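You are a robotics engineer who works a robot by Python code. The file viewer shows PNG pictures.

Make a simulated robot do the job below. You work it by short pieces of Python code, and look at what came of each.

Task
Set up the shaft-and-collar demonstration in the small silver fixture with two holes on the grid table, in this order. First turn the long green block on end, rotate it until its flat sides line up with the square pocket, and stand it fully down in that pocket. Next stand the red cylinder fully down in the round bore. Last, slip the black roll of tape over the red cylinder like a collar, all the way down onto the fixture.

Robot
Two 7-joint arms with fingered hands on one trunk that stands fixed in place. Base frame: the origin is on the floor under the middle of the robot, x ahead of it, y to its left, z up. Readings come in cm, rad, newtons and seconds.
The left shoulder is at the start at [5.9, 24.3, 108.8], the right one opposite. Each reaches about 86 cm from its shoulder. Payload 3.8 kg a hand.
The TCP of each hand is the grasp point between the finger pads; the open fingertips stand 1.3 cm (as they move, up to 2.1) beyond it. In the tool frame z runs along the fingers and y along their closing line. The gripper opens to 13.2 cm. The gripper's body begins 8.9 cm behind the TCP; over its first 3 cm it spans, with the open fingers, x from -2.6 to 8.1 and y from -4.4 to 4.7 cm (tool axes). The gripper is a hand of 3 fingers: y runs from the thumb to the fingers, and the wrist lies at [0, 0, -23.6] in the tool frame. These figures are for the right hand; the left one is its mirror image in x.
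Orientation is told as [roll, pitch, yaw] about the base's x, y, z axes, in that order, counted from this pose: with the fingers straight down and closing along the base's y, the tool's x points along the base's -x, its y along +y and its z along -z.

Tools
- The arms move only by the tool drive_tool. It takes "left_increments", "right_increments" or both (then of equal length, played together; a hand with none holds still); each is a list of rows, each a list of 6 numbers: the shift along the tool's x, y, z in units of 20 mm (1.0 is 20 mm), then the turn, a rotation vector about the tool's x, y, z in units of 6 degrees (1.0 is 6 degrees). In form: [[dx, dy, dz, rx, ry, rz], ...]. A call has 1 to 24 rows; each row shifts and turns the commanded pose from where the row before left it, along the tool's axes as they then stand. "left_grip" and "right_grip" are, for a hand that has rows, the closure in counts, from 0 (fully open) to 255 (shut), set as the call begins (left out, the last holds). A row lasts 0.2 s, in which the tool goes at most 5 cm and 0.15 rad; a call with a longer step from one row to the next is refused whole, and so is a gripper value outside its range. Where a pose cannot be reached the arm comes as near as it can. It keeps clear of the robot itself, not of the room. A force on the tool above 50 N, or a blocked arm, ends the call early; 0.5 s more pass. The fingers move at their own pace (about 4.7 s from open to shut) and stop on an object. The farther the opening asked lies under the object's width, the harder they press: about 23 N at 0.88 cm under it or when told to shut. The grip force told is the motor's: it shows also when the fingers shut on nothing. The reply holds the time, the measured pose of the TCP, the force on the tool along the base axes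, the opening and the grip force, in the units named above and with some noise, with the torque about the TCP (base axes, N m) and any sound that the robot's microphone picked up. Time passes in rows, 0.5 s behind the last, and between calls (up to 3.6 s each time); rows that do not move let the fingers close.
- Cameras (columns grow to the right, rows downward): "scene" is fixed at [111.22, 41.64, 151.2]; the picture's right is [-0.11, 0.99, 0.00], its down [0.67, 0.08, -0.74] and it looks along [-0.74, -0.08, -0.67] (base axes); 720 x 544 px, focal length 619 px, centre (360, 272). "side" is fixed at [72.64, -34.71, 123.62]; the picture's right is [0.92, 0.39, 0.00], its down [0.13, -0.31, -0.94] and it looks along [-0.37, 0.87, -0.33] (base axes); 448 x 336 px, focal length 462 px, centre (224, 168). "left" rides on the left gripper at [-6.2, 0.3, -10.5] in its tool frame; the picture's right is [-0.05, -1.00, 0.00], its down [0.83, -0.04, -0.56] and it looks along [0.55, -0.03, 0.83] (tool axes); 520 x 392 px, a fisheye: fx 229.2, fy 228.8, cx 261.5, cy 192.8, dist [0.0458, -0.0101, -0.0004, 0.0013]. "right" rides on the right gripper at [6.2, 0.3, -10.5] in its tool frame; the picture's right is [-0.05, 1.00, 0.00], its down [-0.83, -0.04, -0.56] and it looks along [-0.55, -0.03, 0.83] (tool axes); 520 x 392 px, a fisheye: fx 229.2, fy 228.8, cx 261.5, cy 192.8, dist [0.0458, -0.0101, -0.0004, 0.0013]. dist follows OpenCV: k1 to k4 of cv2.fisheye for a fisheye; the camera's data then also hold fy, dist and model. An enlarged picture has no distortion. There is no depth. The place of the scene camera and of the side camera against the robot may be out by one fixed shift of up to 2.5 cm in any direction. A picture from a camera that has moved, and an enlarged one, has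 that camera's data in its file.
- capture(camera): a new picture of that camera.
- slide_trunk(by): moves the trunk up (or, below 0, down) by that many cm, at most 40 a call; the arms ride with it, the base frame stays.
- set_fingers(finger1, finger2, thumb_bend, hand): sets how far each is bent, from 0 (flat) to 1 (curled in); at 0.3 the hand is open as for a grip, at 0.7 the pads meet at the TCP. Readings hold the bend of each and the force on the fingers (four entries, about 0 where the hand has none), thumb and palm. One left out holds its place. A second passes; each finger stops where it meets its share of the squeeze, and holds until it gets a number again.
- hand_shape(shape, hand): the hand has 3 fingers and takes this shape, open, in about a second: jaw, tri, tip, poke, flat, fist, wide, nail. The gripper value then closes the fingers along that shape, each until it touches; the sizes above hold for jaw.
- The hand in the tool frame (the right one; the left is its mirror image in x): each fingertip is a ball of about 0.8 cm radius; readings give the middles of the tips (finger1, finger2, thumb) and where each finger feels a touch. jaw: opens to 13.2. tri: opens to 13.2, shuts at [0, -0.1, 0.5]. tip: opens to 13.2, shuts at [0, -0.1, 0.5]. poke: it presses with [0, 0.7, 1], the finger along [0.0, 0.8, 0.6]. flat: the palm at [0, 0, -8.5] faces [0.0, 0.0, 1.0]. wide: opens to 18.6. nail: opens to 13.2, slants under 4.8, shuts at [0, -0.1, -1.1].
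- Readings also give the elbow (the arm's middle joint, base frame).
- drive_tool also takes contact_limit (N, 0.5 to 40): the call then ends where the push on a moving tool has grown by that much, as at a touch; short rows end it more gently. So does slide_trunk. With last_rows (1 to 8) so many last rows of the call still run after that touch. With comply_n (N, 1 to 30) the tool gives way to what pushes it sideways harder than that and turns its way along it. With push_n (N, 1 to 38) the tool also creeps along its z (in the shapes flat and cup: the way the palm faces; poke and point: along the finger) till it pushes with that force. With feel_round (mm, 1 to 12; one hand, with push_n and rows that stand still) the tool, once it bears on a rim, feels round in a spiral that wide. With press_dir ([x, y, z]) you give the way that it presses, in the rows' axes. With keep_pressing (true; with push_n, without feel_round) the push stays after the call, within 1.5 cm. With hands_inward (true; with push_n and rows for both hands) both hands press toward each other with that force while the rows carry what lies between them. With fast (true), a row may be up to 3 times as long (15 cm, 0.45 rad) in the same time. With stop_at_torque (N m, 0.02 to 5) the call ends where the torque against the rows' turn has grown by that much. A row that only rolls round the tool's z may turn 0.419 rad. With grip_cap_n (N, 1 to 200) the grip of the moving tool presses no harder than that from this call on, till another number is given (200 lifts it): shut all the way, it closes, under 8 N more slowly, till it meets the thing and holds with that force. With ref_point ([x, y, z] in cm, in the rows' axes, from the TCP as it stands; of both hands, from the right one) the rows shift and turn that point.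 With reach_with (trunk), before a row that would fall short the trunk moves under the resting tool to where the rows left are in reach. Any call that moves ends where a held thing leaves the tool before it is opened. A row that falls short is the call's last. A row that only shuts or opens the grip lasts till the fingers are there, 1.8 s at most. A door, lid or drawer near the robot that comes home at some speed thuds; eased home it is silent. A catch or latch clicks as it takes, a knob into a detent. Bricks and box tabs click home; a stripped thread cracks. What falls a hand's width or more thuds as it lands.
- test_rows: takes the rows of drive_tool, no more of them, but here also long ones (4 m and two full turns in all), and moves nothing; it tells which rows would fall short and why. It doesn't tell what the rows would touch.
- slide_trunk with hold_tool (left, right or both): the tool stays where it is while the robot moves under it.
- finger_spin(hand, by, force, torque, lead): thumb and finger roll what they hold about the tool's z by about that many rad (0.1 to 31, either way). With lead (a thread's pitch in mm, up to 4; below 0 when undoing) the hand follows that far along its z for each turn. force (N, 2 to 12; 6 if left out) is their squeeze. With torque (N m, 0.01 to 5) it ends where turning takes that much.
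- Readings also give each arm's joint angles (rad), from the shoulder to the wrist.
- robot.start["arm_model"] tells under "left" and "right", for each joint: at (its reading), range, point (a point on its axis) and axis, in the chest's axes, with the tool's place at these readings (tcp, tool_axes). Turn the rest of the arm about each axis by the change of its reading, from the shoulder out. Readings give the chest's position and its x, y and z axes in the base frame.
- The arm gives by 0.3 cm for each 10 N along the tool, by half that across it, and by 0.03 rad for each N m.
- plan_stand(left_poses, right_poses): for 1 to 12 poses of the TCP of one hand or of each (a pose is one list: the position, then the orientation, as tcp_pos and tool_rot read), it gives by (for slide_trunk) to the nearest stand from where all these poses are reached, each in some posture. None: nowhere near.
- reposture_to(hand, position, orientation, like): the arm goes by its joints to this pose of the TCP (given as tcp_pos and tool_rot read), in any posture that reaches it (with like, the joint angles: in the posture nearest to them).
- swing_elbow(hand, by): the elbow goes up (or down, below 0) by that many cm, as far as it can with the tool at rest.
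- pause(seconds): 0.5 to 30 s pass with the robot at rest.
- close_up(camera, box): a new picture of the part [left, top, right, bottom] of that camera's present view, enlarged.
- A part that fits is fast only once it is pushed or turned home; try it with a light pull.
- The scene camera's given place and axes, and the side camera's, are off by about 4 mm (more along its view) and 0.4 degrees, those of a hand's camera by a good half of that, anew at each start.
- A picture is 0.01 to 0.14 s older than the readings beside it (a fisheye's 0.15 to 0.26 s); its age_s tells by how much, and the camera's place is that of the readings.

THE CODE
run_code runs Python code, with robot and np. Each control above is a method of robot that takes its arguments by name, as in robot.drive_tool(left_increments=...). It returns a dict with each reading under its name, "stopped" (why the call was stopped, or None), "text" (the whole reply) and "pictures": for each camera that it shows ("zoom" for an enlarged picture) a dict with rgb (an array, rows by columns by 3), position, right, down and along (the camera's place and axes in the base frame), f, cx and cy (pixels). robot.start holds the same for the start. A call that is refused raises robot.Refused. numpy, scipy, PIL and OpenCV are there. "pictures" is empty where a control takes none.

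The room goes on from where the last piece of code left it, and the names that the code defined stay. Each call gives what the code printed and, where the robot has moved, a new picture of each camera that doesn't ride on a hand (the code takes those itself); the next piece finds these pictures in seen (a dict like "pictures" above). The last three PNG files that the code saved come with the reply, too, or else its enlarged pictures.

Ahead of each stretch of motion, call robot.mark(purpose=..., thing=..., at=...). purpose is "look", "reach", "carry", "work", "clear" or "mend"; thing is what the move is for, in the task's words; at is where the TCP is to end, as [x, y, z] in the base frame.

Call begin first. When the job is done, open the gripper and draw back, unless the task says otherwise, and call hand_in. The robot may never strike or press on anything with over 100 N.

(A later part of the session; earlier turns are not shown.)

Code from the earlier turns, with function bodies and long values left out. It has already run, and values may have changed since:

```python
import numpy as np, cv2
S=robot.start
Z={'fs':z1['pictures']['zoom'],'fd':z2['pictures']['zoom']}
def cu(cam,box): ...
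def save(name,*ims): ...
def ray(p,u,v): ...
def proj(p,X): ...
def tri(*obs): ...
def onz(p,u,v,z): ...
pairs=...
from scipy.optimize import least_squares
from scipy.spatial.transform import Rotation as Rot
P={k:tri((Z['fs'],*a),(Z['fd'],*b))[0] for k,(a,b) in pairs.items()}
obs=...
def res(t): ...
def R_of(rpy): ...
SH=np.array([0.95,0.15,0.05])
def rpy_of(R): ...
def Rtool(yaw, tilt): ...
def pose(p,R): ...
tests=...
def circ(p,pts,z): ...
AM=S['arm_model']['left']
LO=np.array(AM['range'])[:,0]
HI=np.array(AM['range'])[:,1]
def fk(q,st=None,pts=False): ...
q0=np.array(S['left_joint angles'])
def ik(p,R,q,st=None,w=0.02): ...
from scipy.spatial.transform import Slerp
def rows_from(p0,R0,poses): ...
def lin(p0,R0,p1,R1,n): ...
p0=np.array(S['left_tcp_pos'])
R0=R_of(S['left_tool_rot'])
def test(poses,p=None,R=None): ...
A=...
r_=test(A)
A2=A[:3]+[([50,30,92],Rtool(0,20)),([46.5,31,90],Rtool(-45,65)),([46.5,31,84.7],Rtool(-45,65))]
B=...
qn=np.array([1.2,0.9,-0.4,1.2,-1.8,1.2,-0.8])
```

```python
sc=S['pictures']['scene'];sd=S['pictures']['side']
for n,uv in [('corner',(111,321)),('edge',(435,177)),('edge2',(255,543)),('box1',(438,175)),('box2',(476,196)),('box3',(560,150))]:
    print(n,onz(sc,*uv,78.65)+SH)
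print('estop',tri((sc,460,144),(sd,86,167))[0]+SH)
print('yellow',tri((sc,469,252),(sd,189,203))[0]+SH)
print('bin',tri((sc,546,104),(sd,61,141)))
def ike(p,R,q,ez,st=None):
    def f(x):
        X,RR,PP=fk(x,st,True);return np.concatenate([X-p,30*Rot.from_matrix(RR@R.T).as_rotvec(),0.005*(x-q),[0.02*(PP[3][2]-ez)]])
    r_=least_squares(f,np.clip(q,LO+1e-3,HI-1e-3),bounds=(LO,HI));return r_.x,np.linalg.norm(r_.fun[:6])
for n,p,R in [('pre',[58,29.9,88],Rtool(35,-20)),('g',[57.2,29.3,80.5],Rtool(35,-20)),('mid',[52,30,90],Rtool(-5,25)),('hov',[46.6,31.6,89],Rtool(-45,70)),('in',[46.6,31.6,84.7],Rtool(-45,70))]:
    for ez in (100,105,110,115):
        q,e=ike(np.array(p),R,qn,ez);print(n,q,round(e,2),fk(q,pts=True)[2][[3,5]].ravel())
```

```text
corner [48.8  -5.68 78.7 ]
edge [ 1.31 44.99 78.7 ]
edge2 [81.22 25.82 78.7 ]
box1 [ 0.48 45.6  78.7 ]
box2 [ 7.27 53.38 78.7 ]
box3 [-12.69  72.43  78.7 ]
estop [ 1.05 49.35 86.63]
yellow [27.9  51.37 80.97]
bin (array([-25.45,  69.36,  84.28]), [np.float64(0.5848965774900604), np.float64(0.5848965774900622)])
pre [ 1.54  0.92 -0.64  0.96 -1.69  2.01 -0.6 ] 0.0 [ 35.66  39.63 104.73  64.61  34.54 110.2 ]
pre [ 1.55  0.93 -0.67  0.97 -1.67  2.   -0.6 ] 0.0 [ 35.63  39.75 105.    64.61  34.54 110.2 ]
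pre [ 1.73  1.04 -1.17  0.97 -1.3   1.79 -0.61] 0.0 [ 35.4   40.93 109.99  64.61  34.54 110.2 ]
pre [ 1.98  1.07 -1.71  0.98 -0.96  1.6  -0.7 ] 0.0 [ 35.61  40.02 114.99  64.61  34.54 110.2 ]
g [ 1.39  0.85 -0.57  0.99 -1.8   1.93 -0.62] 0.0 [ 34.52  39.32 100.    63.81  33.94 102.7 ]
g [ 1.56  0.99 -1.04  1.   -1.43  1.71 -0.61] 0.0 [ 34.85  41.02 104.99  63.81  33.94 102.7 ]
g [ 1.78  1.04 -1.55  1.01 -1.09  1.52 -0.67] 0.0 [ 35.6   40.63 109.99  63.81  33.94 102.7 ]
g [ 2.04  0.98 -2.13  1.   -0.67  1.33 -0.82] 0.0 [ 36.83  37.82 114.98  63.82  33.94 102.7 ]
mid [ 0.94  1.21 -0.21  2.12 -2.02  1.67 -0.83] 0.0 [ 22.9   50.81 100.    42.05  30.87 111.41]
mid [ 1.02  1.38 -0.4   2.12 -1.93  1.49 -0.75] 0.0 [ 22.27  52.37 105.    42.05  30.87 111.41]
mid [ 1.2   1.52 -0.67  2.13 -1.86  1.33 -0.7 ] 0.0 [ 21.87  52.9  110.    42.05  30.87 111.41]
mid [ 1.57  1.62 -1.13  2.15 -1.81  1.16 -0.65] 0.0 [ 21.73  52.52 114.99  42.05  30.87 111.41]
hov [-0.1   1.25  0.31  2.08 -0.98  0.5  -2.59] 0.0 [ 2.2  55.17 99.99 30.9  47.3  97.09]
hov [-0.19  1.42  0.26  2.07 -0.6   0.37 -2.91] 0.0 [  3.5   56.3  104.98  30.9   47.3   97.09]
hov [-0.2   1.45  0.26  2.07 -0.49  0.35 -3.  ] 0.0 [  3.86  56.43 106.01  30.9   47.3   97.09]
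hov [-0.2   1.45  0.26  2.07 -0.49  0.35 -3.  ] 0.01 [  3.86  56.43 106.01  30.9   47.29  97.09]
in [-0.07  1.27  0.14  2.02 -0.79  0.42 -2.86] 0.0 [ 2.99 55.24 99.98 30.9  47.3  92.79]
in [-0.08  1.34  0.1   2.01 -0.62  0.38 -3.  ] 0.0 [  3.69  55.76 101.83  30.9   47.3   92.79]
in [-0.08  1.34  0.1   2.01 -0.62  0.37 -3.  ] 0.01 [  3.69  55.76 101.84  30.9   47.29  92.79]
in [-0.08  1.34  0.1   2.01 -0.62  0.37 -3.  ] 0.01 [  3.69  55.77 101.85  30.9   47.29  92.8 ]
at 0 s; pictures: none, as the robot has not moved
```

```python
gc=np.mean([P[k] for k in ('g1','g2','g3','g4')],0)+SH
ga=(P['g3']+P['g4']-P['g1']-P['g2']);ga[2]=0;ga/=np.linalg.norm(ga);gyaw=np.degrees(np.arctan2(ga[1],ga[0]));print(gc,gyaw)
Rg=Rtool(gyaw,30)
pg=gc-1.75*ga;pg[2]=80.6
ppre=pg+np.array([0,0,9])-1.5*ga
qpre,e=ike(ppre,Rg,np.array([1.37,1.17,-1.02,1.97,-2.2,1.58,0.1]),111);print(ppre,qpre,e)
for s in np.linspace(0,1,9):
    X,RR,PP=fk(q0+(qpre-q0)*s,pts=True);print(X,RR[:,2],PP[3],PP[5])
# local tracking of the carry
q=qpre
Ri=Rtool(135,-60)
for p,R in lin(ppre,Rg,pg,Rg,3)+lin(pg,Rg,pg+[0,0,6],Rg,2)+lin(pg+[0,0,6],Rg,[46.6,31.6,89],Ri,12)+lin(np.array([46.6,31.6,89]),Ri,[46.6,31.6,84.5],Ri,2):
    q,e=ik(p,R,q);X,RR,PP=fk(q,pts=True);print(q,round(e,2),PP[3],PP[5])
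```

```text
[55.82 28.34 81.15] 34.90926925658312
[53.15 26.48 89.6 ] [ 1.65  1.27 -1.14  2.12 -2.06  1.67  0.25] 4.0937057067674123e-07
[ 35.31  39.41 109.96] [ 0. -0. -1.] [ 12.41  53.68 120.6 ] [ 35.26  39.42 133.58]
[ 37.24  41.28 106.38] [ 0.03  0.02 -1.  ] [ 12.87  54.53 117.97] [ 36.62  40.9  130.  ]
[ 39.36  41.98 102.64] [ 0.04  0.04 -1.  ] [ 14.12  54.94 115.39] [ 38.3   41.09 126.22]
[41.69 41.46 99.01] [ 0.06  0.07 -1.  ] [ 16.07  54.85 113.08] [ 40.16  39.87 122.53]
[44.17 39.8  95.77] [ 0.09  0.11 -0.99] [ 18.6   54.22 111.23] [ 41.95  37.31 119.16]
[46.68 37.19 93.12] [ 0.14  0.15 -0.98] [ 21.53  53.06 110.  ] [ 43.37  33.6  116.24]
[49.08 33.9  91.2 ] [ 0.21  0.2  -0.96] [ 24.67  51.39 109.53] [ 44.18  29.13 113.81]
[51.27 30.23 90.04] [ 0.3   0.25 -0.92] [ 27.78  49.26 109.86] [ 44.21  24.34 111.8 ]
[53.15 26.48 89.6 ] [ 0.41  0.29 -0.87] [ 30.66  46.74 111.  ] [ 43.46  19.73 110.06]
[ 1.6   1.25 -1.18  2.1  -2.13  1.62  0.26] 0.0 [ 30.68  46.73 109.6 ] [ 43.87  20.02 107.06]
[ 1.55  1.23 -1.21  2.07 -2.19  1.58  0.27] 0.0 [ 30.72  46.63 108.18] [ 44.28  20.3  104.06]
[ 1.5   1.21 -1.24  2.03 -2.25  1.53  0.27] 0.0 [ 30.76  46.44 106.72] [ 44.69  20.59 101.06]
[ 1.55  1.23 -1.21  2.05 -2.19  1.57  0.25] 0.0 [ 30.68  46.68 108.22] [ 44.69  20.59 104.06]
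[ 1.6   1.26 -1.18  2.07 -2.13  1.61  0.23] 0.0 [ 30.59  46.83 109.67] [ 44.69  20.59 107.06]
[ 1.56  1.32 -1.11  2.06 -2.03  1.53  0.31] 0.0 [ 29.06  48.22 110.08] [ 44.95  22.95 108.21]
[ 1.52  1.39 -1.06  2.06 -1.93  1.44  0.39] 0.0 [ 27.32  49.6  110.56] [ 44.99  25.52 109.05]
[ 1.47  1.46 -1.01  2.06 -1.83  1.34  0.46] 0.0 [ 25.38  50.92 111.15] [ 44.78  28.22 109.55]
[ 1.41  1.53 -0.97  2.06 -1.73  1.22  0.52] 0.0 [ 23.27  52.11 111.89] [ 44.3   30.97 109.7 ]
[ 1.35  1.61 -0.95  2.06 -1.62  1.08  0.57] 0.0 [ 21.06  53.12 112.83] [ 43.56  33.7  109.5 ]
[ 1.29  1.69 -0.94  2.06 -1.51  0.94  0.61] 0.0 [ 18.86  53.87 113.96] [ 42.55  36.31 108.97]
[ 1.22  1.77 -0.95  2.07 -1.37  0.78  0.62] 0.0 [ 16.78  54.34 115.25] [ 41.28  38.74 108.13]
[ 1.16  1.84 -0.97  2.08 -1.21  0.61  0.59] 0.0 [ 14.94  54.54 116.59] [ 39.78  40.92 107.02]
[ 1.11  1.91 -1.02  2.1  -0.97  0.46  0.48] 0.0 [ 13.43  54.54 117.85] [ 38.08  42.79 105.68]
[ 1.11  1.96 -1.11  2.12 -0.6   0.33  0.24] 0.0 [ 12.24  54.44 118.87] [ 36.21  44.29 104.16]
[ 1.22  1.99 -1.32  2.14 -0.08  0.27 -0.19] 0.0 [ 11.22  54.43 119.37] [ 34.21  45.39 102.52]
[ 1.36  2.02 -1.55  2.17  0.47  0.28 -0.64] 0.0 [ 10.28  54.52 119.39] [ 32.13  46.06 100.81]
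[ 1.37  1.97 -1.61  2.15  0.63  0.29 -0.83] 0.0 [ 11.46  54.71 118.37] [32.13 46.06 98.56]
[ 1.34  1.92 -1.64  2.12  0.77  0.3  -1.01] 0.0 [ 12.69  54.83 117.27] [32.13 46.07 96.31]
at 0 s; pictures: none, as the robot has not moved
```

```python
def L(x): return [float(v) for v in x]
def show(r):
    global ST
    ST=r
    print('t',r['time_s'],'stopped',r['stopped']);print(' pos',r['left_tcp_pos'],'rot',r['left_tool_rot'],'F',r['left_force'],'T',r['left_wrist_torque'])
    print(' open',r['left_opening'],'grip',r['left_finger_force'],r['left_finger forces'],'tips',r['left_fingertips'])
    print(' q',r['left_joint angles'],'elbow',r['left_elbow'],'chest',r['chest position'])
    for k in r:
        if k not in S and k!='pictures': print(' ',k,r[k])
robot.mark(purpose='reach',thing='long green block',at=L(pg))
r=robot.reposture_to(hand='left',position=L(ppre),orientation=L(rpy_of(Rg)),like=L(qpre));show(r)
H={}
def cap(cam): return robot.capture(camera=cam)['pictures'][cam]
Z['l1']=cap('left');H['l1']=r
save('l1.png',Z['l1']['rgb'])
```

```text
t 3.5 stopped None
 pos [53.23, 26.4, 89.56] rot [-0.001, -0.522, 0.609] F [-0.1, 0.1, 0.0] T [0.03, 0.02, -0.03]
 open 13.19 grip 0.0 [0.0, 0.0, 0.1, 0.0, 0.1, 0.0] tips [[-1.2, 7.35, 0.51], [1.16, 7.49, 0.48], [0.05, -7.5, 0.43]]
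 q [1.628, 1.262, -1.117, 2.112, -2.068, 1.686, 0.239] elbow [30.41, 46.7, 110.49] chest [3.51, -0.05, 109.79]
at 3 s; pictures: scene, side, l1.png
```

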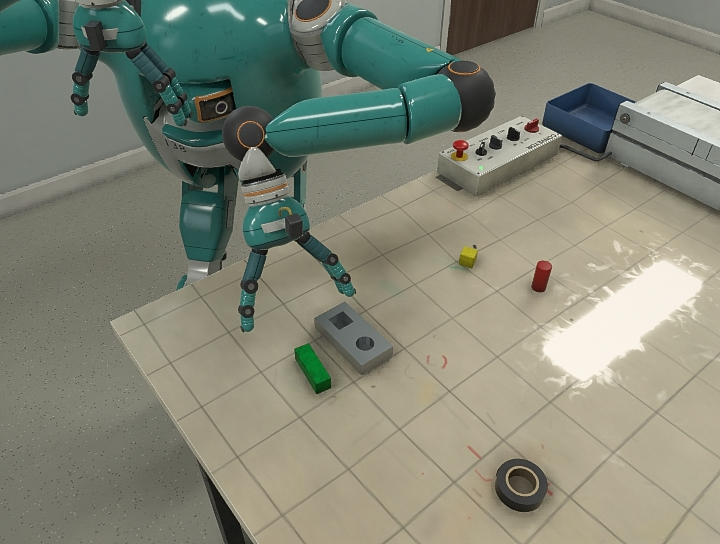

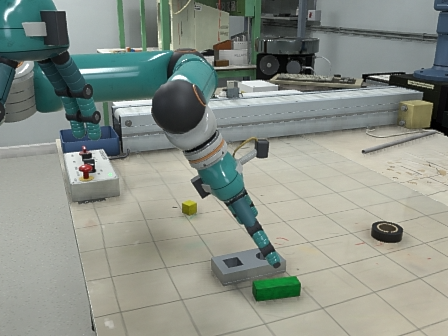

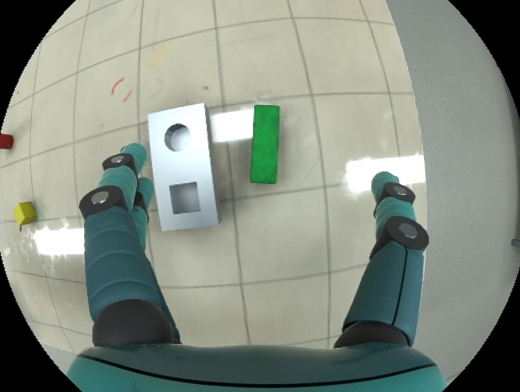

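```python
Z['l1f']=cu('left',[115,95,255,235]);Z['l1g']=cu('left',[215,95,315,195])
def over(p,pts,col=(255,0,0),im=None):
    im=p['rgb'].copy() if im is None else im
    for u in proj(p,pts): cv2.drawMarker(im,(int(round(u[0])),int(round(u[1]))),col,cv2.MARKER_CROSS,7,1)
    return im
allp=np.array([P[k]+SH for k in P])
save('a.png',over(Z['l1f'],allp),over(Z['l1g'],allp))
for k in P: print(k,proj(Z['l1f'],P[k]+SH)[0],proj(Z['l1g'],P[k]+SH)[0])
Z['s1']=cu('side',[170,120,320,305]);Z['s2']=cu('scene',[220,180,380,340])
save('b.png',Z['s1']['rgb'],Z['s2']['rgb'])
```

```text
fixA [187.31 506.93] [-321.73  733.11]
fixB [387.42 480.34] [ -2.15 690.64]
fixC [328.94  73.45] [-95.54  40.84]
fixD [120.84  99.33] [-427.88   82.17]
sq1 [231.68 447.88] [-250.86  638.8 ]
sq2 [327.12 437.14] [-98.45 621.66]
sq3 [314.06 340.37] [-119.3   467.11]
sq4 [215.87 352.71] [-276.12  486.82]
bore [241.07 190.39] [-235.88  227.6 ]
fixCb [347.25  99.43] [-66.3   82.33]
fixBb [401.67 464.14] [ 20.61 664.77]
g1 [491.53 340.28] [164.12 466.97]
g2 [571.21 343.92] [291.35 472.78]
g3 [584.41  86.77] [312.44  62.1 ]
g4 [501.06  83.64] [179.32  57.11]
cyl [-1202.23    58.25] [-2540.82    16.56]
tape [  19.17 -889.44] [ -590.25 -1496.91]
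at 3 s; pictures: a.png, b.png
```

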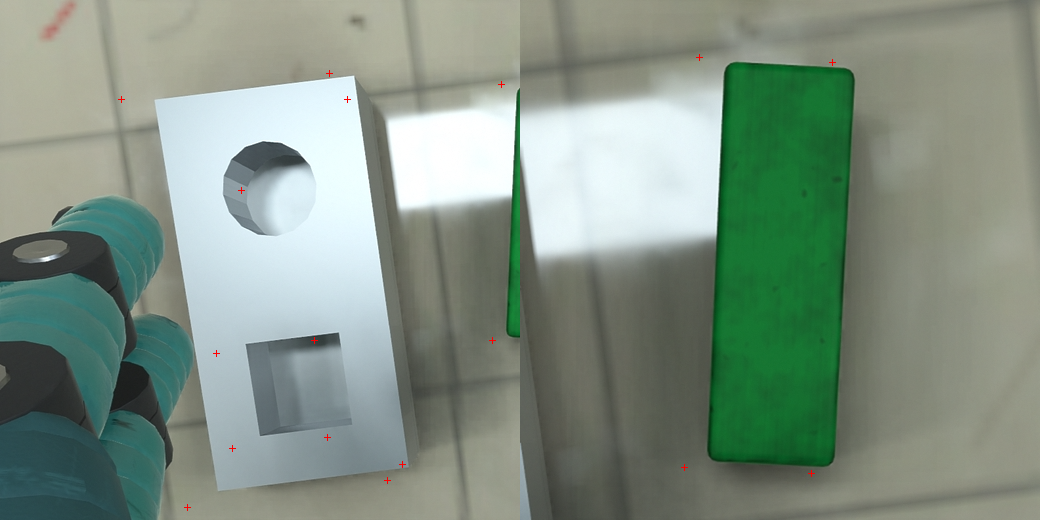

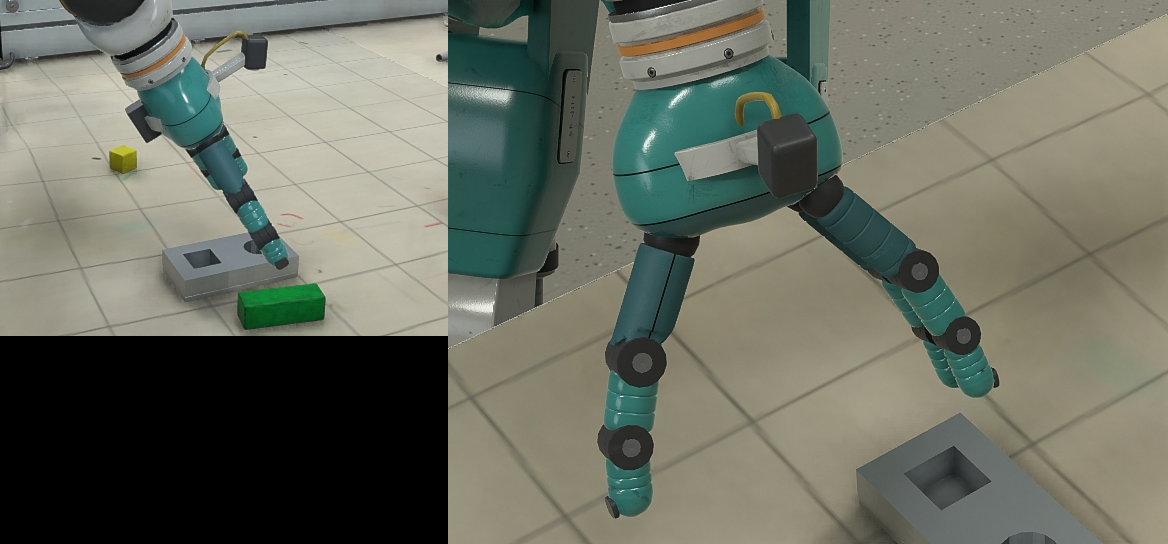

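```python
def tipsW(r,h='left'):
    R=R_of(r[h+'_tool_rot']);return np.array(r[h+'_tcp_pos'])+np.array(r[h+'_fingertips'])@R.T
def around(cam,full,X,w,asp):
    u=proj(full,X)[0];return cu(cam,[int(u[0]-w/2),int(u[1]-w/2*asp),int(u[0]+w/2),int(u[1]+w/2*asp)])
tw=tipsW(r)
Z['l1t']=around('left',Z['l1'],tw[2],80,1);Z['l1a']=around('left',Z['l1'],tw[:2].mean(0),90,1)
Z['d1']=around('side',sd,tw[2]-SH,76,.75);Z['d1a']=around('side',sd,tw[0]-SH,76,.75)
Z['c1']=around('scene',sc,tw[2]-SH,120,.755);Z['c1a']=around('scene',sc,tw[0]-SH,120,.755)
save('a.png',Z['l1t']['rgb'],Z['l1a']['rgb']);save('b.png',Z['d1']['rgb'],Z['d1a']['rgb']);save('c.png',Z['c1']['rgb'],Z['c1a']['rgb'])
```

```text
at 3 s; pictures: a.png, b.png, c.png
```

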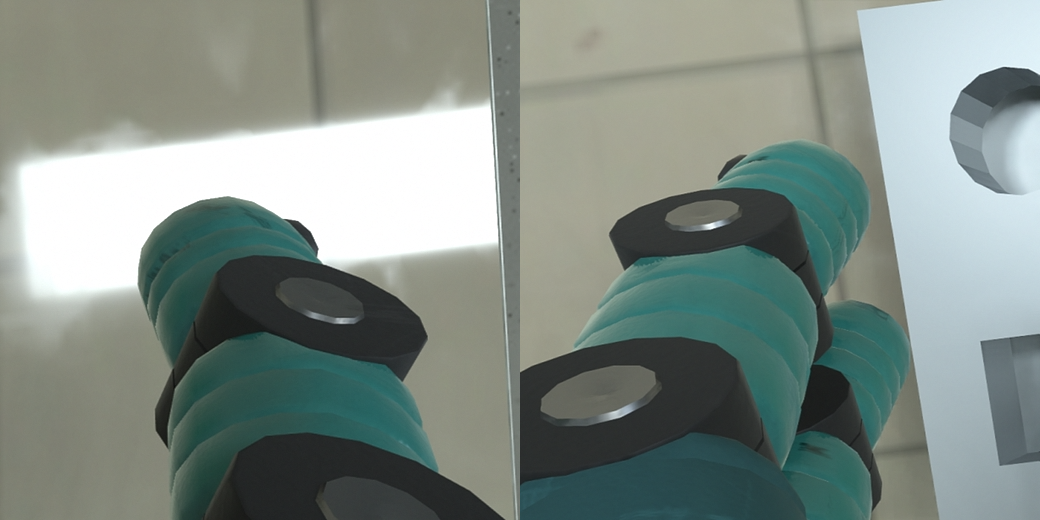

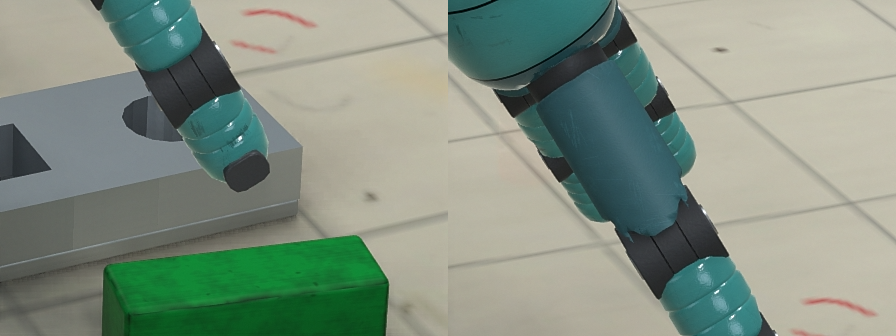

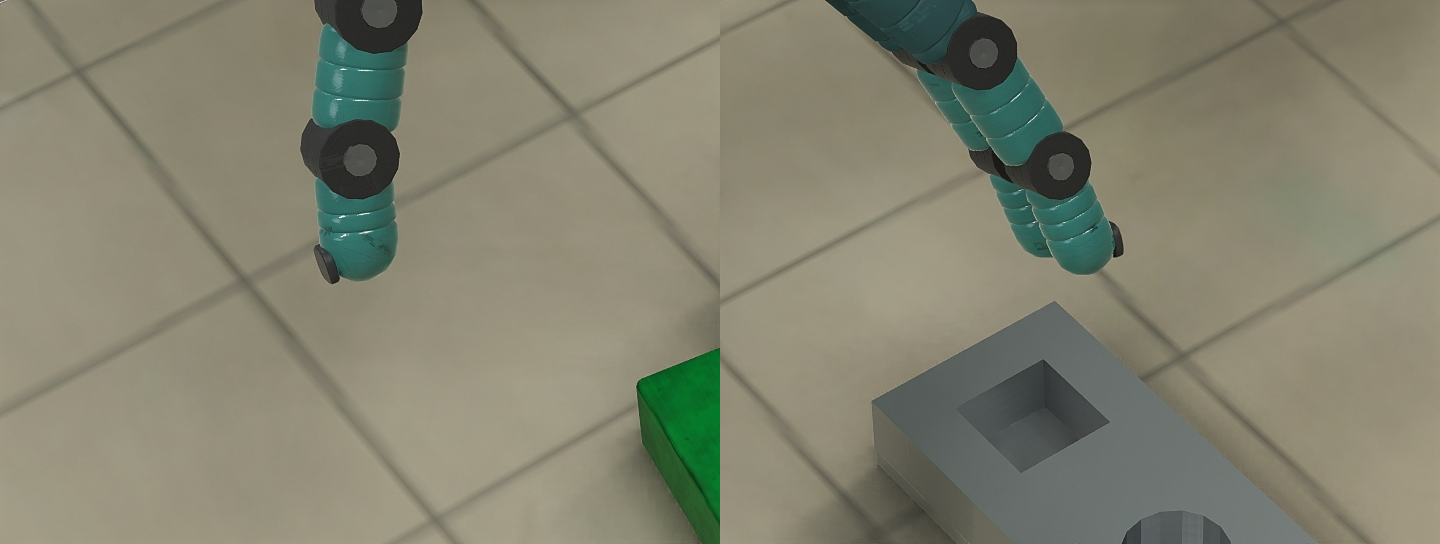

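```python
CAMOF={'fs':'scene','fd':'side','cs':'scene','cd':'side','ts':'scene','td':'side','lf':'left','lc':'left','rf':'right','hl':'scene','hr':'scene','hld':'side','l1f':'left','l1g':'left','l1t':'left','l1a':'left','d1':'side','d1a':'side','c1':'scene','c1a':'scene'}
OB=[]
for k,(a,b) in pairs.items():
    if k[0]!='g': OB+=[('fs',k,a),('fd',k,b)]
OB+=obs+[('cs','cyl',(387,202)),('cd','cyl',(222.5,115)),('ts','tape',(362,248)),('td','tape',(221,144.5))]
OB+=[('l1f',k,uv) for k,uv in dict(fixD=(154,99),fixC=(354,75),fixB=(409,467),fixA=(217,490),sq4=(246,343),sq3=(339,332),sq2=(351,425),sq1=(260,436),bore=(269,188.5)).items()]
t0=tipsW(S);t0r=tipsW(S,'right')
KN=[('l1t',tw[2],(226,282)),('l1a',tw[0],(273,210)),('l1a',tw[1],(330,356)),('d1',tw[2],(230,146)),('d1a',tw[0],(217,152)),('d1a',tw[1],(157,191)),('c1',tw[2],(360,243)),('c1a',tw[0],(362,243)),('c1a',tw[1],(321,227)),
('hl',t0[2],(110,357)),('hl',t0[0],(630,407)),('hr',t0r[2],(105,385)),('hr',t0r[1],(578,436)),('hld',t0[0],(297,249)),('hld',t0[1],(254,246))]
names=sorted({k for _,k,_ in OB});cams=['scene','side','left','right']
def corr(p,c):
    B=np.array([p['right'],p['down'],p['along']]).T
    B2=B@Rot.from_rotvec(c[3:]).as_matrix();o=dict(p);o['position']=p['position']+B@c[:3];o['right'],o['down'],o['along']=B2.T;return o
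def miss(p,X,uv):
    return (proj(p,X)[0]-uv)/p['f']*((X-p['position'])@p['along'])
def unpack(x): return {c:x[6*i:6*i+6] for i,c in enumerate(cams)},x[24:27],{k:x[27+3*i:30+3*i] for i,k in enumerate(names)}
def f(x):
    C,sh,Q=unpack(x);o=[]
    ZZ={k:corr(Z[k],C[CAMOF[k]]) for k in CAMOF}
    for im,k,uv in OB:o+=list(miss(ZZ[im],Q[k],uv)/(0.04 if im not in('lf','lc','rf') else 0.1))
    for im,X,uv in KN:o+=list(miss(ZZ[im],X,uv)/0.07)
    for c in cams:
        if c in('scene','side'):
            p=S['pictures'][c];B=np.array([p['right'],p['down'],p['along']])
            o+=list((C[c][:3]-B@sh)/[.4,.4,.8])+list(C[c][3:]/0.007)
        else:o+=list(C[c][:3]/[.25,.25,.5])+list(C[c][3:]/0.004)
    o+=list(sh/1.5)
    top=[Q[k][2] for k in('fixA','fixB','fixC','fixD','sq1','sq2','sq3','sq4','bore')];o+=list((top-np.mean(top))/0.02)
    return np.array(o)
x0=np.concatenate([np.zeros(27)]+[P[k]+SH for k in names]);ba=least_squares(f,x0,x_scale='jac');CC,sh,Q=unpack(ba.x)
np.set_printoptions(precision=3)
print(sh,CC,np.sqrt(np.mean(ba.fun**2)));np.set_printoptions(precision=2)
for k in Q:print(k,Q[k])
print(ba.fun[2*len(OB):2*len(OB)+2*len(KN)].reshape(-1,2)*.07)
def C_(p,cam): return corr(p,CC[cam])
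for k,uv in dict(g1=(187,461),g2=(314,467),g3=(335,68),g4=(204,61)).items():
    print(k,tri((C_(Z['fs'],'scene'),*pairs[k][0]),(C_(Z['fd'],'side'),*pairs[k][1]),(C_(Z['l1g'],'left'),*uv)))
print('gb',tri((C_(Z['fs'],'scene'),219,516),(C_(Z['fd'],'side'),408,269)))
```

```text
[ 0.502 -0.264 -0.23 ] {'scene': array([-0.098,  0.432, -1.282, -0.011,  0.001, -0.001]), 'side': array([ 0.16 ,  0.653, -0.758,  0.001,  0.011, -0.008]), 'left': array([-0.056, -0.019, -0.297,  0.002, -0.006,  0.001]), 'right': array([-0.354, -0.068,  0.075, -0.001, -0.004,  0.003])} 0.9886982889718777
bore [51.55 35.62 80.34]
cyl [33.52 63.55 82.97]
fixA [43.01 31.41 80.32]
fixB [47.23 27.1  80.32]
fixBb [47.25 27.11 77.99]
fixC [55.81 35.59 80.35]
fixCb [55.78 35.65 78.04]
fixD [51.59 39.9  80.33]
sq1 [45.23 31.39 80.33]
sq2 [47.21 29.32 80.32]
sq3 [49.3  31.35 80.33]
sq4 [47.28 33.42 80.34]
tape [71.38 57.55 80.01]
[[ 0.05 -0.11]
 [ 0.45 -0.12]
 [ 0.18  0.01]
 [-0.1  -0.03]
 [ 0.06  0.02]
 [-0.25  0.04]
 [ 0.14 -0.05]
 [ 0.03 -0.06]
 [ 0.21 -0.17]
 [ 0.04 -0.16]
 [-0.04 -0.04]
 [ 0.03  0.09]
 [ 0.06  0.1 ]
 [-0.02 -0.05]
 [-0.05 -0.12]]
g1 (array([52.41, 27.17, 80.35]), [np.float64(0.03749408544522541), np.float64(0.04269490954903146), np.float64(0.06279581749537264)])
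g2 (array([53.8 , 25.17, 80.4 ]), [np.float64(0.08649534028976773), np.float64(0.059413592728717254), np.float64(0.07558031574683804)])
g3 (array([59.99, 29.46, 80.5 ]), [np.float64(0.04591758474419638), np.float64(0.03203151788956764), np.float64(0.049817826832117613)])
g4 (array([58.59, 31.48, 80.45]), [np.float64(0.01910051994501527), np.float64(0.01113239288333062), np.float64(0.010542192845056381)])
gb (array([60.  , 29.5 , 78.11]), [np.float64(0.008828359426218124), np.float64(0.008828359426212257)])
at 3 s; pictures: none, as the robot has not moved
```

```python
gc=np.array([56.2,28.32,79.25]);gyaw=34.8;ga=np.array([np.cos(np.radians(gyaw)),np.sin(np.radians(gyaw)),0]);Rg=Rtool(gyaw,30)
pg=gc-1.75*ga;pg[2]=79.93
def cur(): return np.array(ST['left_tcp_pos']),R_of(ST['left_tool_rot'])
def ease(p0,R0,p1,R1,n):
    s=Slerp([0,1],Rot.from_matrix([R0,R1]));o=[]
    for k in range(1,n+1):
        u=k/n;u=u*u*(3-2*u);o.append((np.array(p0)+(np.array(p1)-p0)*u,s(min(u,1)).as_matrix()))
    return o
def go(poses,frm=None,**kw):
    global CMD
    p,R=frm or cur()
    r=robot.drive_tool(left_increments=rows_from(p,R,poses),**kw);show(r);CMD=poses[-1];return r
p,R=cur()
path=ease(p,R,pg+[0,0,2.7],Rg,15)
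print(test(path+[(pg,Rg)],p,R)['text'])
robot.mark(purpose='reach',thing='long green block',at=L(pg))
r=go(path,left_grip=178);print(CMD[0])
Z['l2']=cap('left');Z['l2g']=cu('left',[150,60,350,260])
save('a.png',Z['l2']['rgb'],Z['l2g']['rgb'])
save('b.png',cu('side',[205,215,335,312])['rgb'],cu('scene',[250,280,410,400])['rgb'])
```

```text
every row is in reach
left fingertips at the last pose, as now bent (base frame): [[51.5, 34.2, 80.1], [49.8, 33.0, 78.9], [59.1, 21.4, 79.6]]
t 8.6 stopped None
 pos [54.61, 27.38, 82.64] rot [-0.003, -0.522, 0.609] F [-0.1, 0.2, -0.6] T [-0.02, 0.01, 0.0]
 open 3.81 grip 0.1 [0.0, 0.0, 0.1, 0.0, 0.0, 0.0] tips [[-1.17, 2.8, 0.51], [1.22, 2.84, 0.49], [0.04, -2.93, 0.5]]
 q [1.508, 1.215, -1.18, 2.028, -2.218, 1.562, 0.236] elbow [30.36, 46.56, 107.29] chest [3.51, -0.04, 109.8]
  left joints allow a turn about the tool's z of [3.491, -3.316]
[54.76 27.32 82.63]
at 9 s; pictures: scene, side, a.png, b.png
```

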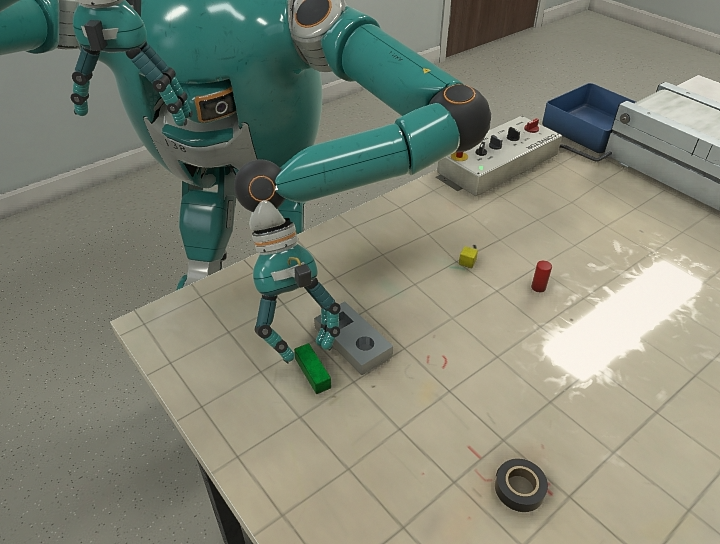

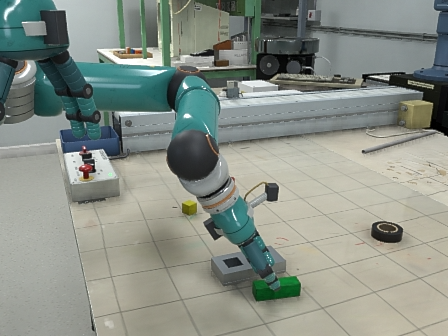

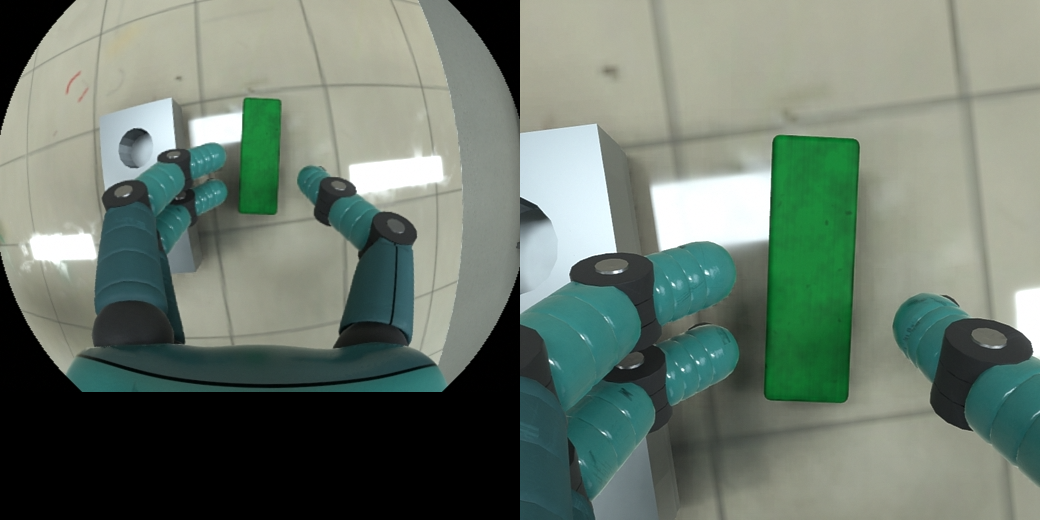

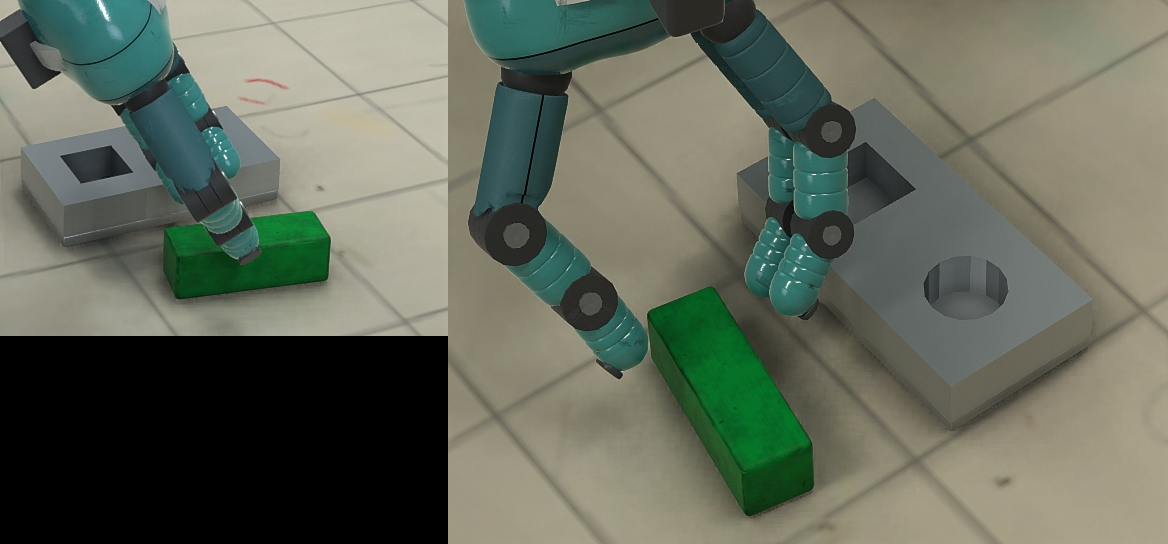

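```python
Z['s3']=cu('scene',[250,280,410,400]);Z['d3']=cu('side',[205,215,335,312])
p,R=cur();l2=C_(Z['l2g'],'left');s3=C_(Z['s3'],'scene');d3=C_(Z['d3'],'side')
for n,a,b in [('f1 joint',(91,266),(383,235)),('th joint',(469,338),(142,303)),('f1 tip',(183,274),(344,294)),('f2 tip',(189,353),(319,274)),('th tip',(405,325),(175,346))]:
    X,e=tri((l2,*a),(s3,*b));print(n,R.T@(X-p),np.array(e))
for k,uv in dict(g1=(244,399),g2=(328,403),g3=(340,139),g4=(253,135)).items():
    print(k,onz(l2,*uv,80.35),onz(Z['l2g'],*uv,80.35))
print('fixC',onz(l2,77,124,80.34),tri((l2,77,124),(C_(Z['l1f'],'left'),354,75)),tri((Z['l2g'],77,124),(Z['l1f'],354,75)))
tw2=tipsW(ST);print(proj(s3,tw2),proj(l2,tw2),proj(d3,tw2))
```

```text
f1 joint [-1.97  4.29 -0.99] [0.24 0.24]
th joint [-0.73 -3.74 -1.23] [0.1 0.1]
f1 tip [-0.98  2.81  0.85] [0.24 0.24]
f2 tip [1.38 2.84 0.83] [0.22 0.22]
th tip [ 0.24 -2.88  0.91] [0.12 0.12]
g1 [52.01 27.45 80.35] [52.09 27.29 80.35]
g2 [53.42 25.39 80.35] [53.48 25.27 80.35]
g3 [59.7  29.81 80.35] [59.64 29.61 80.35]
g4 [58.25 31.85 80.35] [58.21 31.61 80.35]
fixC [55.43 35.99 80.34] (array([55.3 , 34.05, 84.  ]), [np.float64(0.1093178957723685), np.float64(0.10931789577238467)]) (array([55.31, 33.76, 83.94]), [np.float64(0.1058085312337814), np.float64(0.10580853123376593)])
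[[350.04 283.34]
 [324.62 264.  ]
 [175.79 337.53]] [[190.19 275.12]
 [194.33 356.82]
 [414.88 328.87]] [[219.24 158.87]
 [177.16 183.76]
 [233.87 236.78]]
at 9 s; pictures: 083_zoom.png, 084_zoom.png
```

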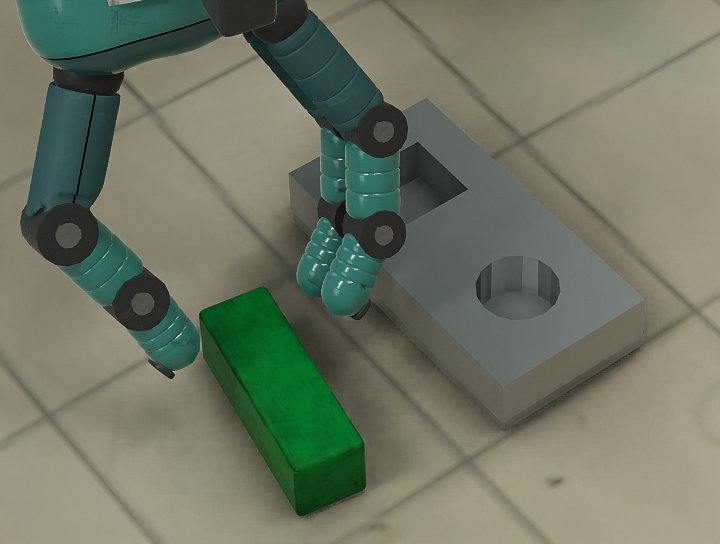

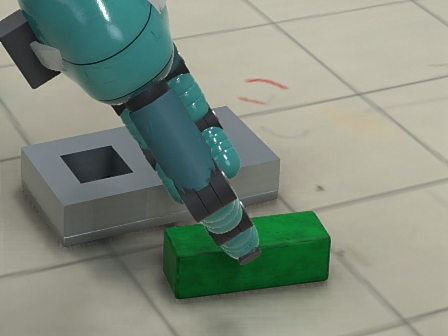

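```python
p,R=cur()
dz=[0.1,0.35,0.75,1.2,1.6,1.9,2.1,2.25,2.35,2.45,2.53]
r=go([(p-[0,0,d],R) for d in dz],left_grip=190,contact_limit=2.5)
Z['l3g']=cu('left',[150,60,350,260]);Z['s4']=cu('scene',[250,310,370,400]);Z['d4']=cu('side',[230,250,310,310])
save('a.png',Z['l3g']['rgb'])
save('b.png',Z['d4']['rgb'],Z['s4']['rgb'])
```

```text
t 11.0 stopped None
 pos [54.69, 27.51, 80.15] rot [-0.003, -0.522, 0.609] F [0.5, -0.1, 0.0] T [-0.02, -0.04, 0.04]
 open 3.36 grip 0.1 [0.0, 0.0, 0.0, 0.1, 0.1, 0.1] tips [[-1.17, 2.46, 0.53], [1.17, 2.46, 0.41], [0.02, -2.55, 0.35]]
 q [1.47, 1.194, -1.201, 2.005, -2.269, 1.529, 0.246] elbow [30.59, 46.47, 106.19] chest [3.51, -0.04, 109.8]
  left joints allow a turn about the tool's z of [3.491, -3.316]
at 11 s; pictures: scene, side, a.png, b.png
```

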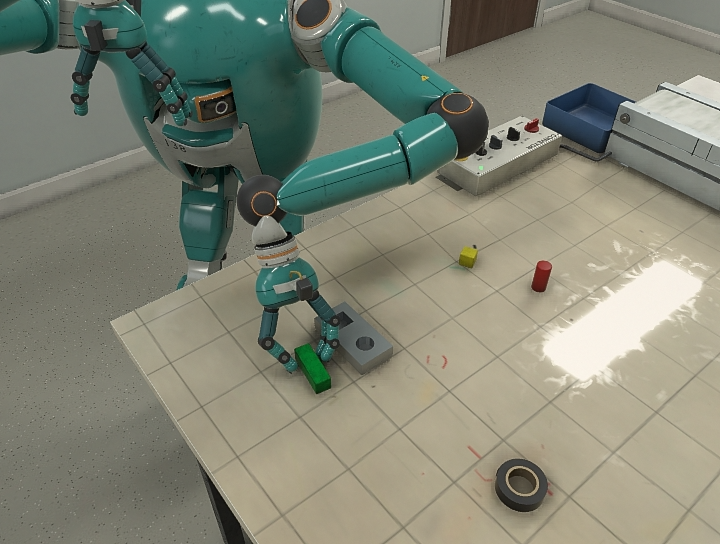

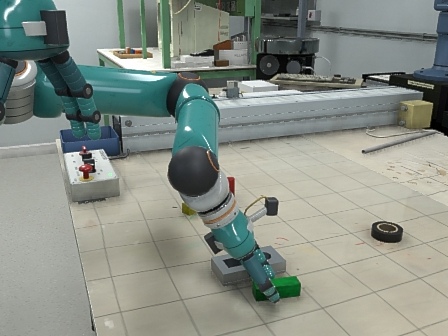

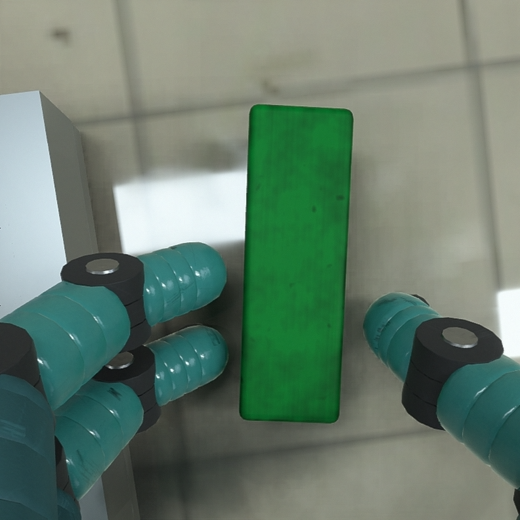

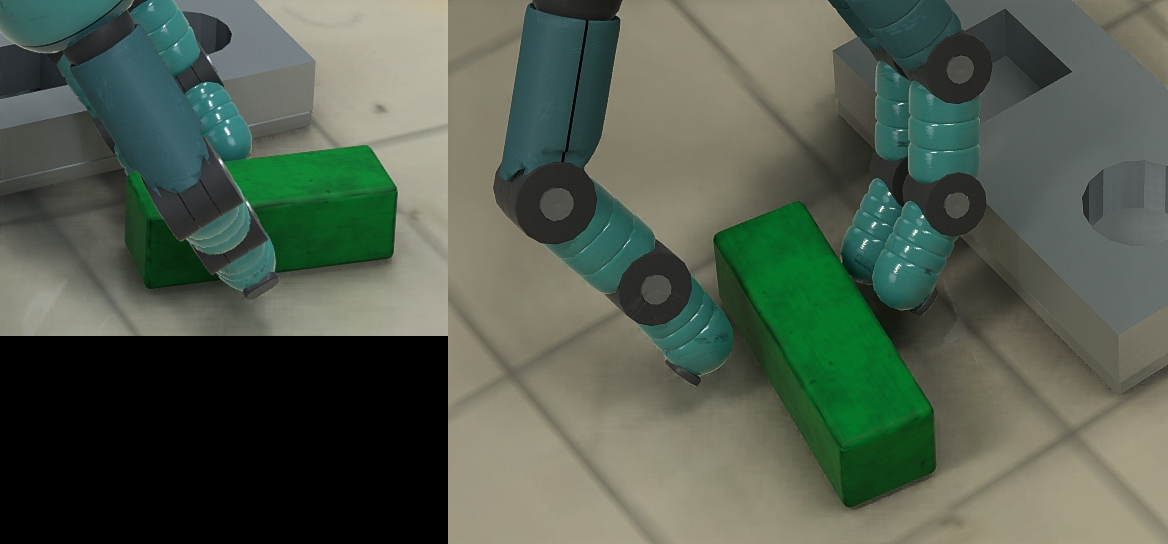

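```python
s4=C_(Z['s4'],'scene');d4=C_(Z['d4'],'side')
print('f1',tri((s4,457,280),(d4,225,136)));print('th',tri((s4,251,341),(d4,246,263)));print(tipsW(ST))
for nm,pts in (('l1g',[(187,461),(314,467),(335,68),(204,61)]),('l2g',[(244,399),(328,403),(340,139),(253,135)]),('l3g',[(239,420),(338,423),(354,108),(249,103)])):
    X=np.array([onz(Z[nm],*uv,80.35) for uv in pts]);print(nm,X.mean(0),[round(float(np.linalg.norm(X[i]-X[(i+1)%4])),3) for i in range(4)],Z[nm]['position'])
```

```text
f1 (array([54.57, 30.18, 80.35]), [np.float64(0.08994437872994944), np.float64(0.08994437872992456)])
th (array([56.65, 25.34, 79.65]), [np.float64(0.04563512238507703), np.float64(0.045635122385073536)])
[[54.34 30.26 80.27]
 [52.62 29.07 79.2 ]
 [56.28 25.51 79.84]]
l1g [56.21 28.06 80.35] [2.449, 7.523, 2.469, 7.513] [ 53.11  26.84 101.69]
l2g [55.86 28.45 80.35] [2.453, 7.529, 2.454, 7.486] [54.54 27.85 94.82]
l3g [55.98 28.39 80.35] [2.391, 7.408, 2.435, 7.404] [54.76 27.91 92.29]
at 11 s; pictures: none, as the robot has not moved
```

```python
p,R=cur()
r=go([(p-[0,0,d],R) for d in (0.13,0.24,0.33)],contact_limit=2.5)
robot.mark(purpose='reach',thing='long green block',at=L(cur()[0]))
r=robot.drive_tool(left_increments=[[0]*6],left_grip=255,grip_cap_n=15);show(r)
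Z['l4g']=cu('left',[150,60,350,260]);Z['s5']=cu('scene',[250,310,370,400]);Z['d5']=cu('side',[230,250,310,310])
save('a.png',Z['l4g']['rgb'])
save('b.png',Z['d5']['rgb'],Z['s5']['rgb'])
```

```text
t 12.1 stopped stopped in row 3 (left hand): the force on the tool changed by as much as was asked; the commanded pose now lies on the row's line, as far along as the tool got
 pos [54.82, 27.51, 80.17] rot [-0.001, -0.522, 0.609] F [0.3, 0.8, -0.7] T [-0.01, 0.04, 0.01]
 open 3.36 grip 0.0 [0.1, 0.8, 0.0, 0.0, 0.0, 0.0] tips [[-1.17, 2.46, 0.53], [1.17, 2.46, 0.41], [0.02, -2.55, 0.35]]
 q [1.468, 1.19, -1.201, 2.0, -2.271, 1.527, 0.244] elbow [30.45, 46.33, 105.77] chest [3.5, -0.04, 109.79]
  left_touch [None, [1.6, 2.36, 1.41], None]
  left joints allow a turn about the tool's z of [3.491, -3.316]
  stopped in row 3 (left hand) the force on the tool changed by as much as was asked; the commanded pose now lies on the row's line, as far along as the tool got
t 13.6 stopped None
 pos [54.84, 27.53, 80.14] rot [-0.003, -0.522, 0.609] F [-0.6, 0.1, 0.6] T [0.0, -0.04, 0.05]
 open 2.08 grip 11.0 [5.4, 5.7, 0.0, 0.1, 10.8, 0.0] tips [[-1.23, 1.92, 0.51], [1.18, 1.97, 0.52], [-0.02, -1.76, 0.39]]
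 q [1.466, 1.19, -1.201, 2.0, -2.272, 1.527, 0.246] elbow [30.45, 46.33, 105.77] chest [3.51, -0.04, 109.8]
  left_mean force [0.01, 0.13, 0.83]
  left_touch [[-1.19, 1.43, 0.58], [1.19, 1.44, 0.54], [-0.01, -1.03, 0.41]]
  right_mean force [-0.14, 0.04, -0.24]
  left joints allow a turn about the tool's z of [3.491, -3.316]
at 14 s; pictures: scene, side, a.png, b.png
```

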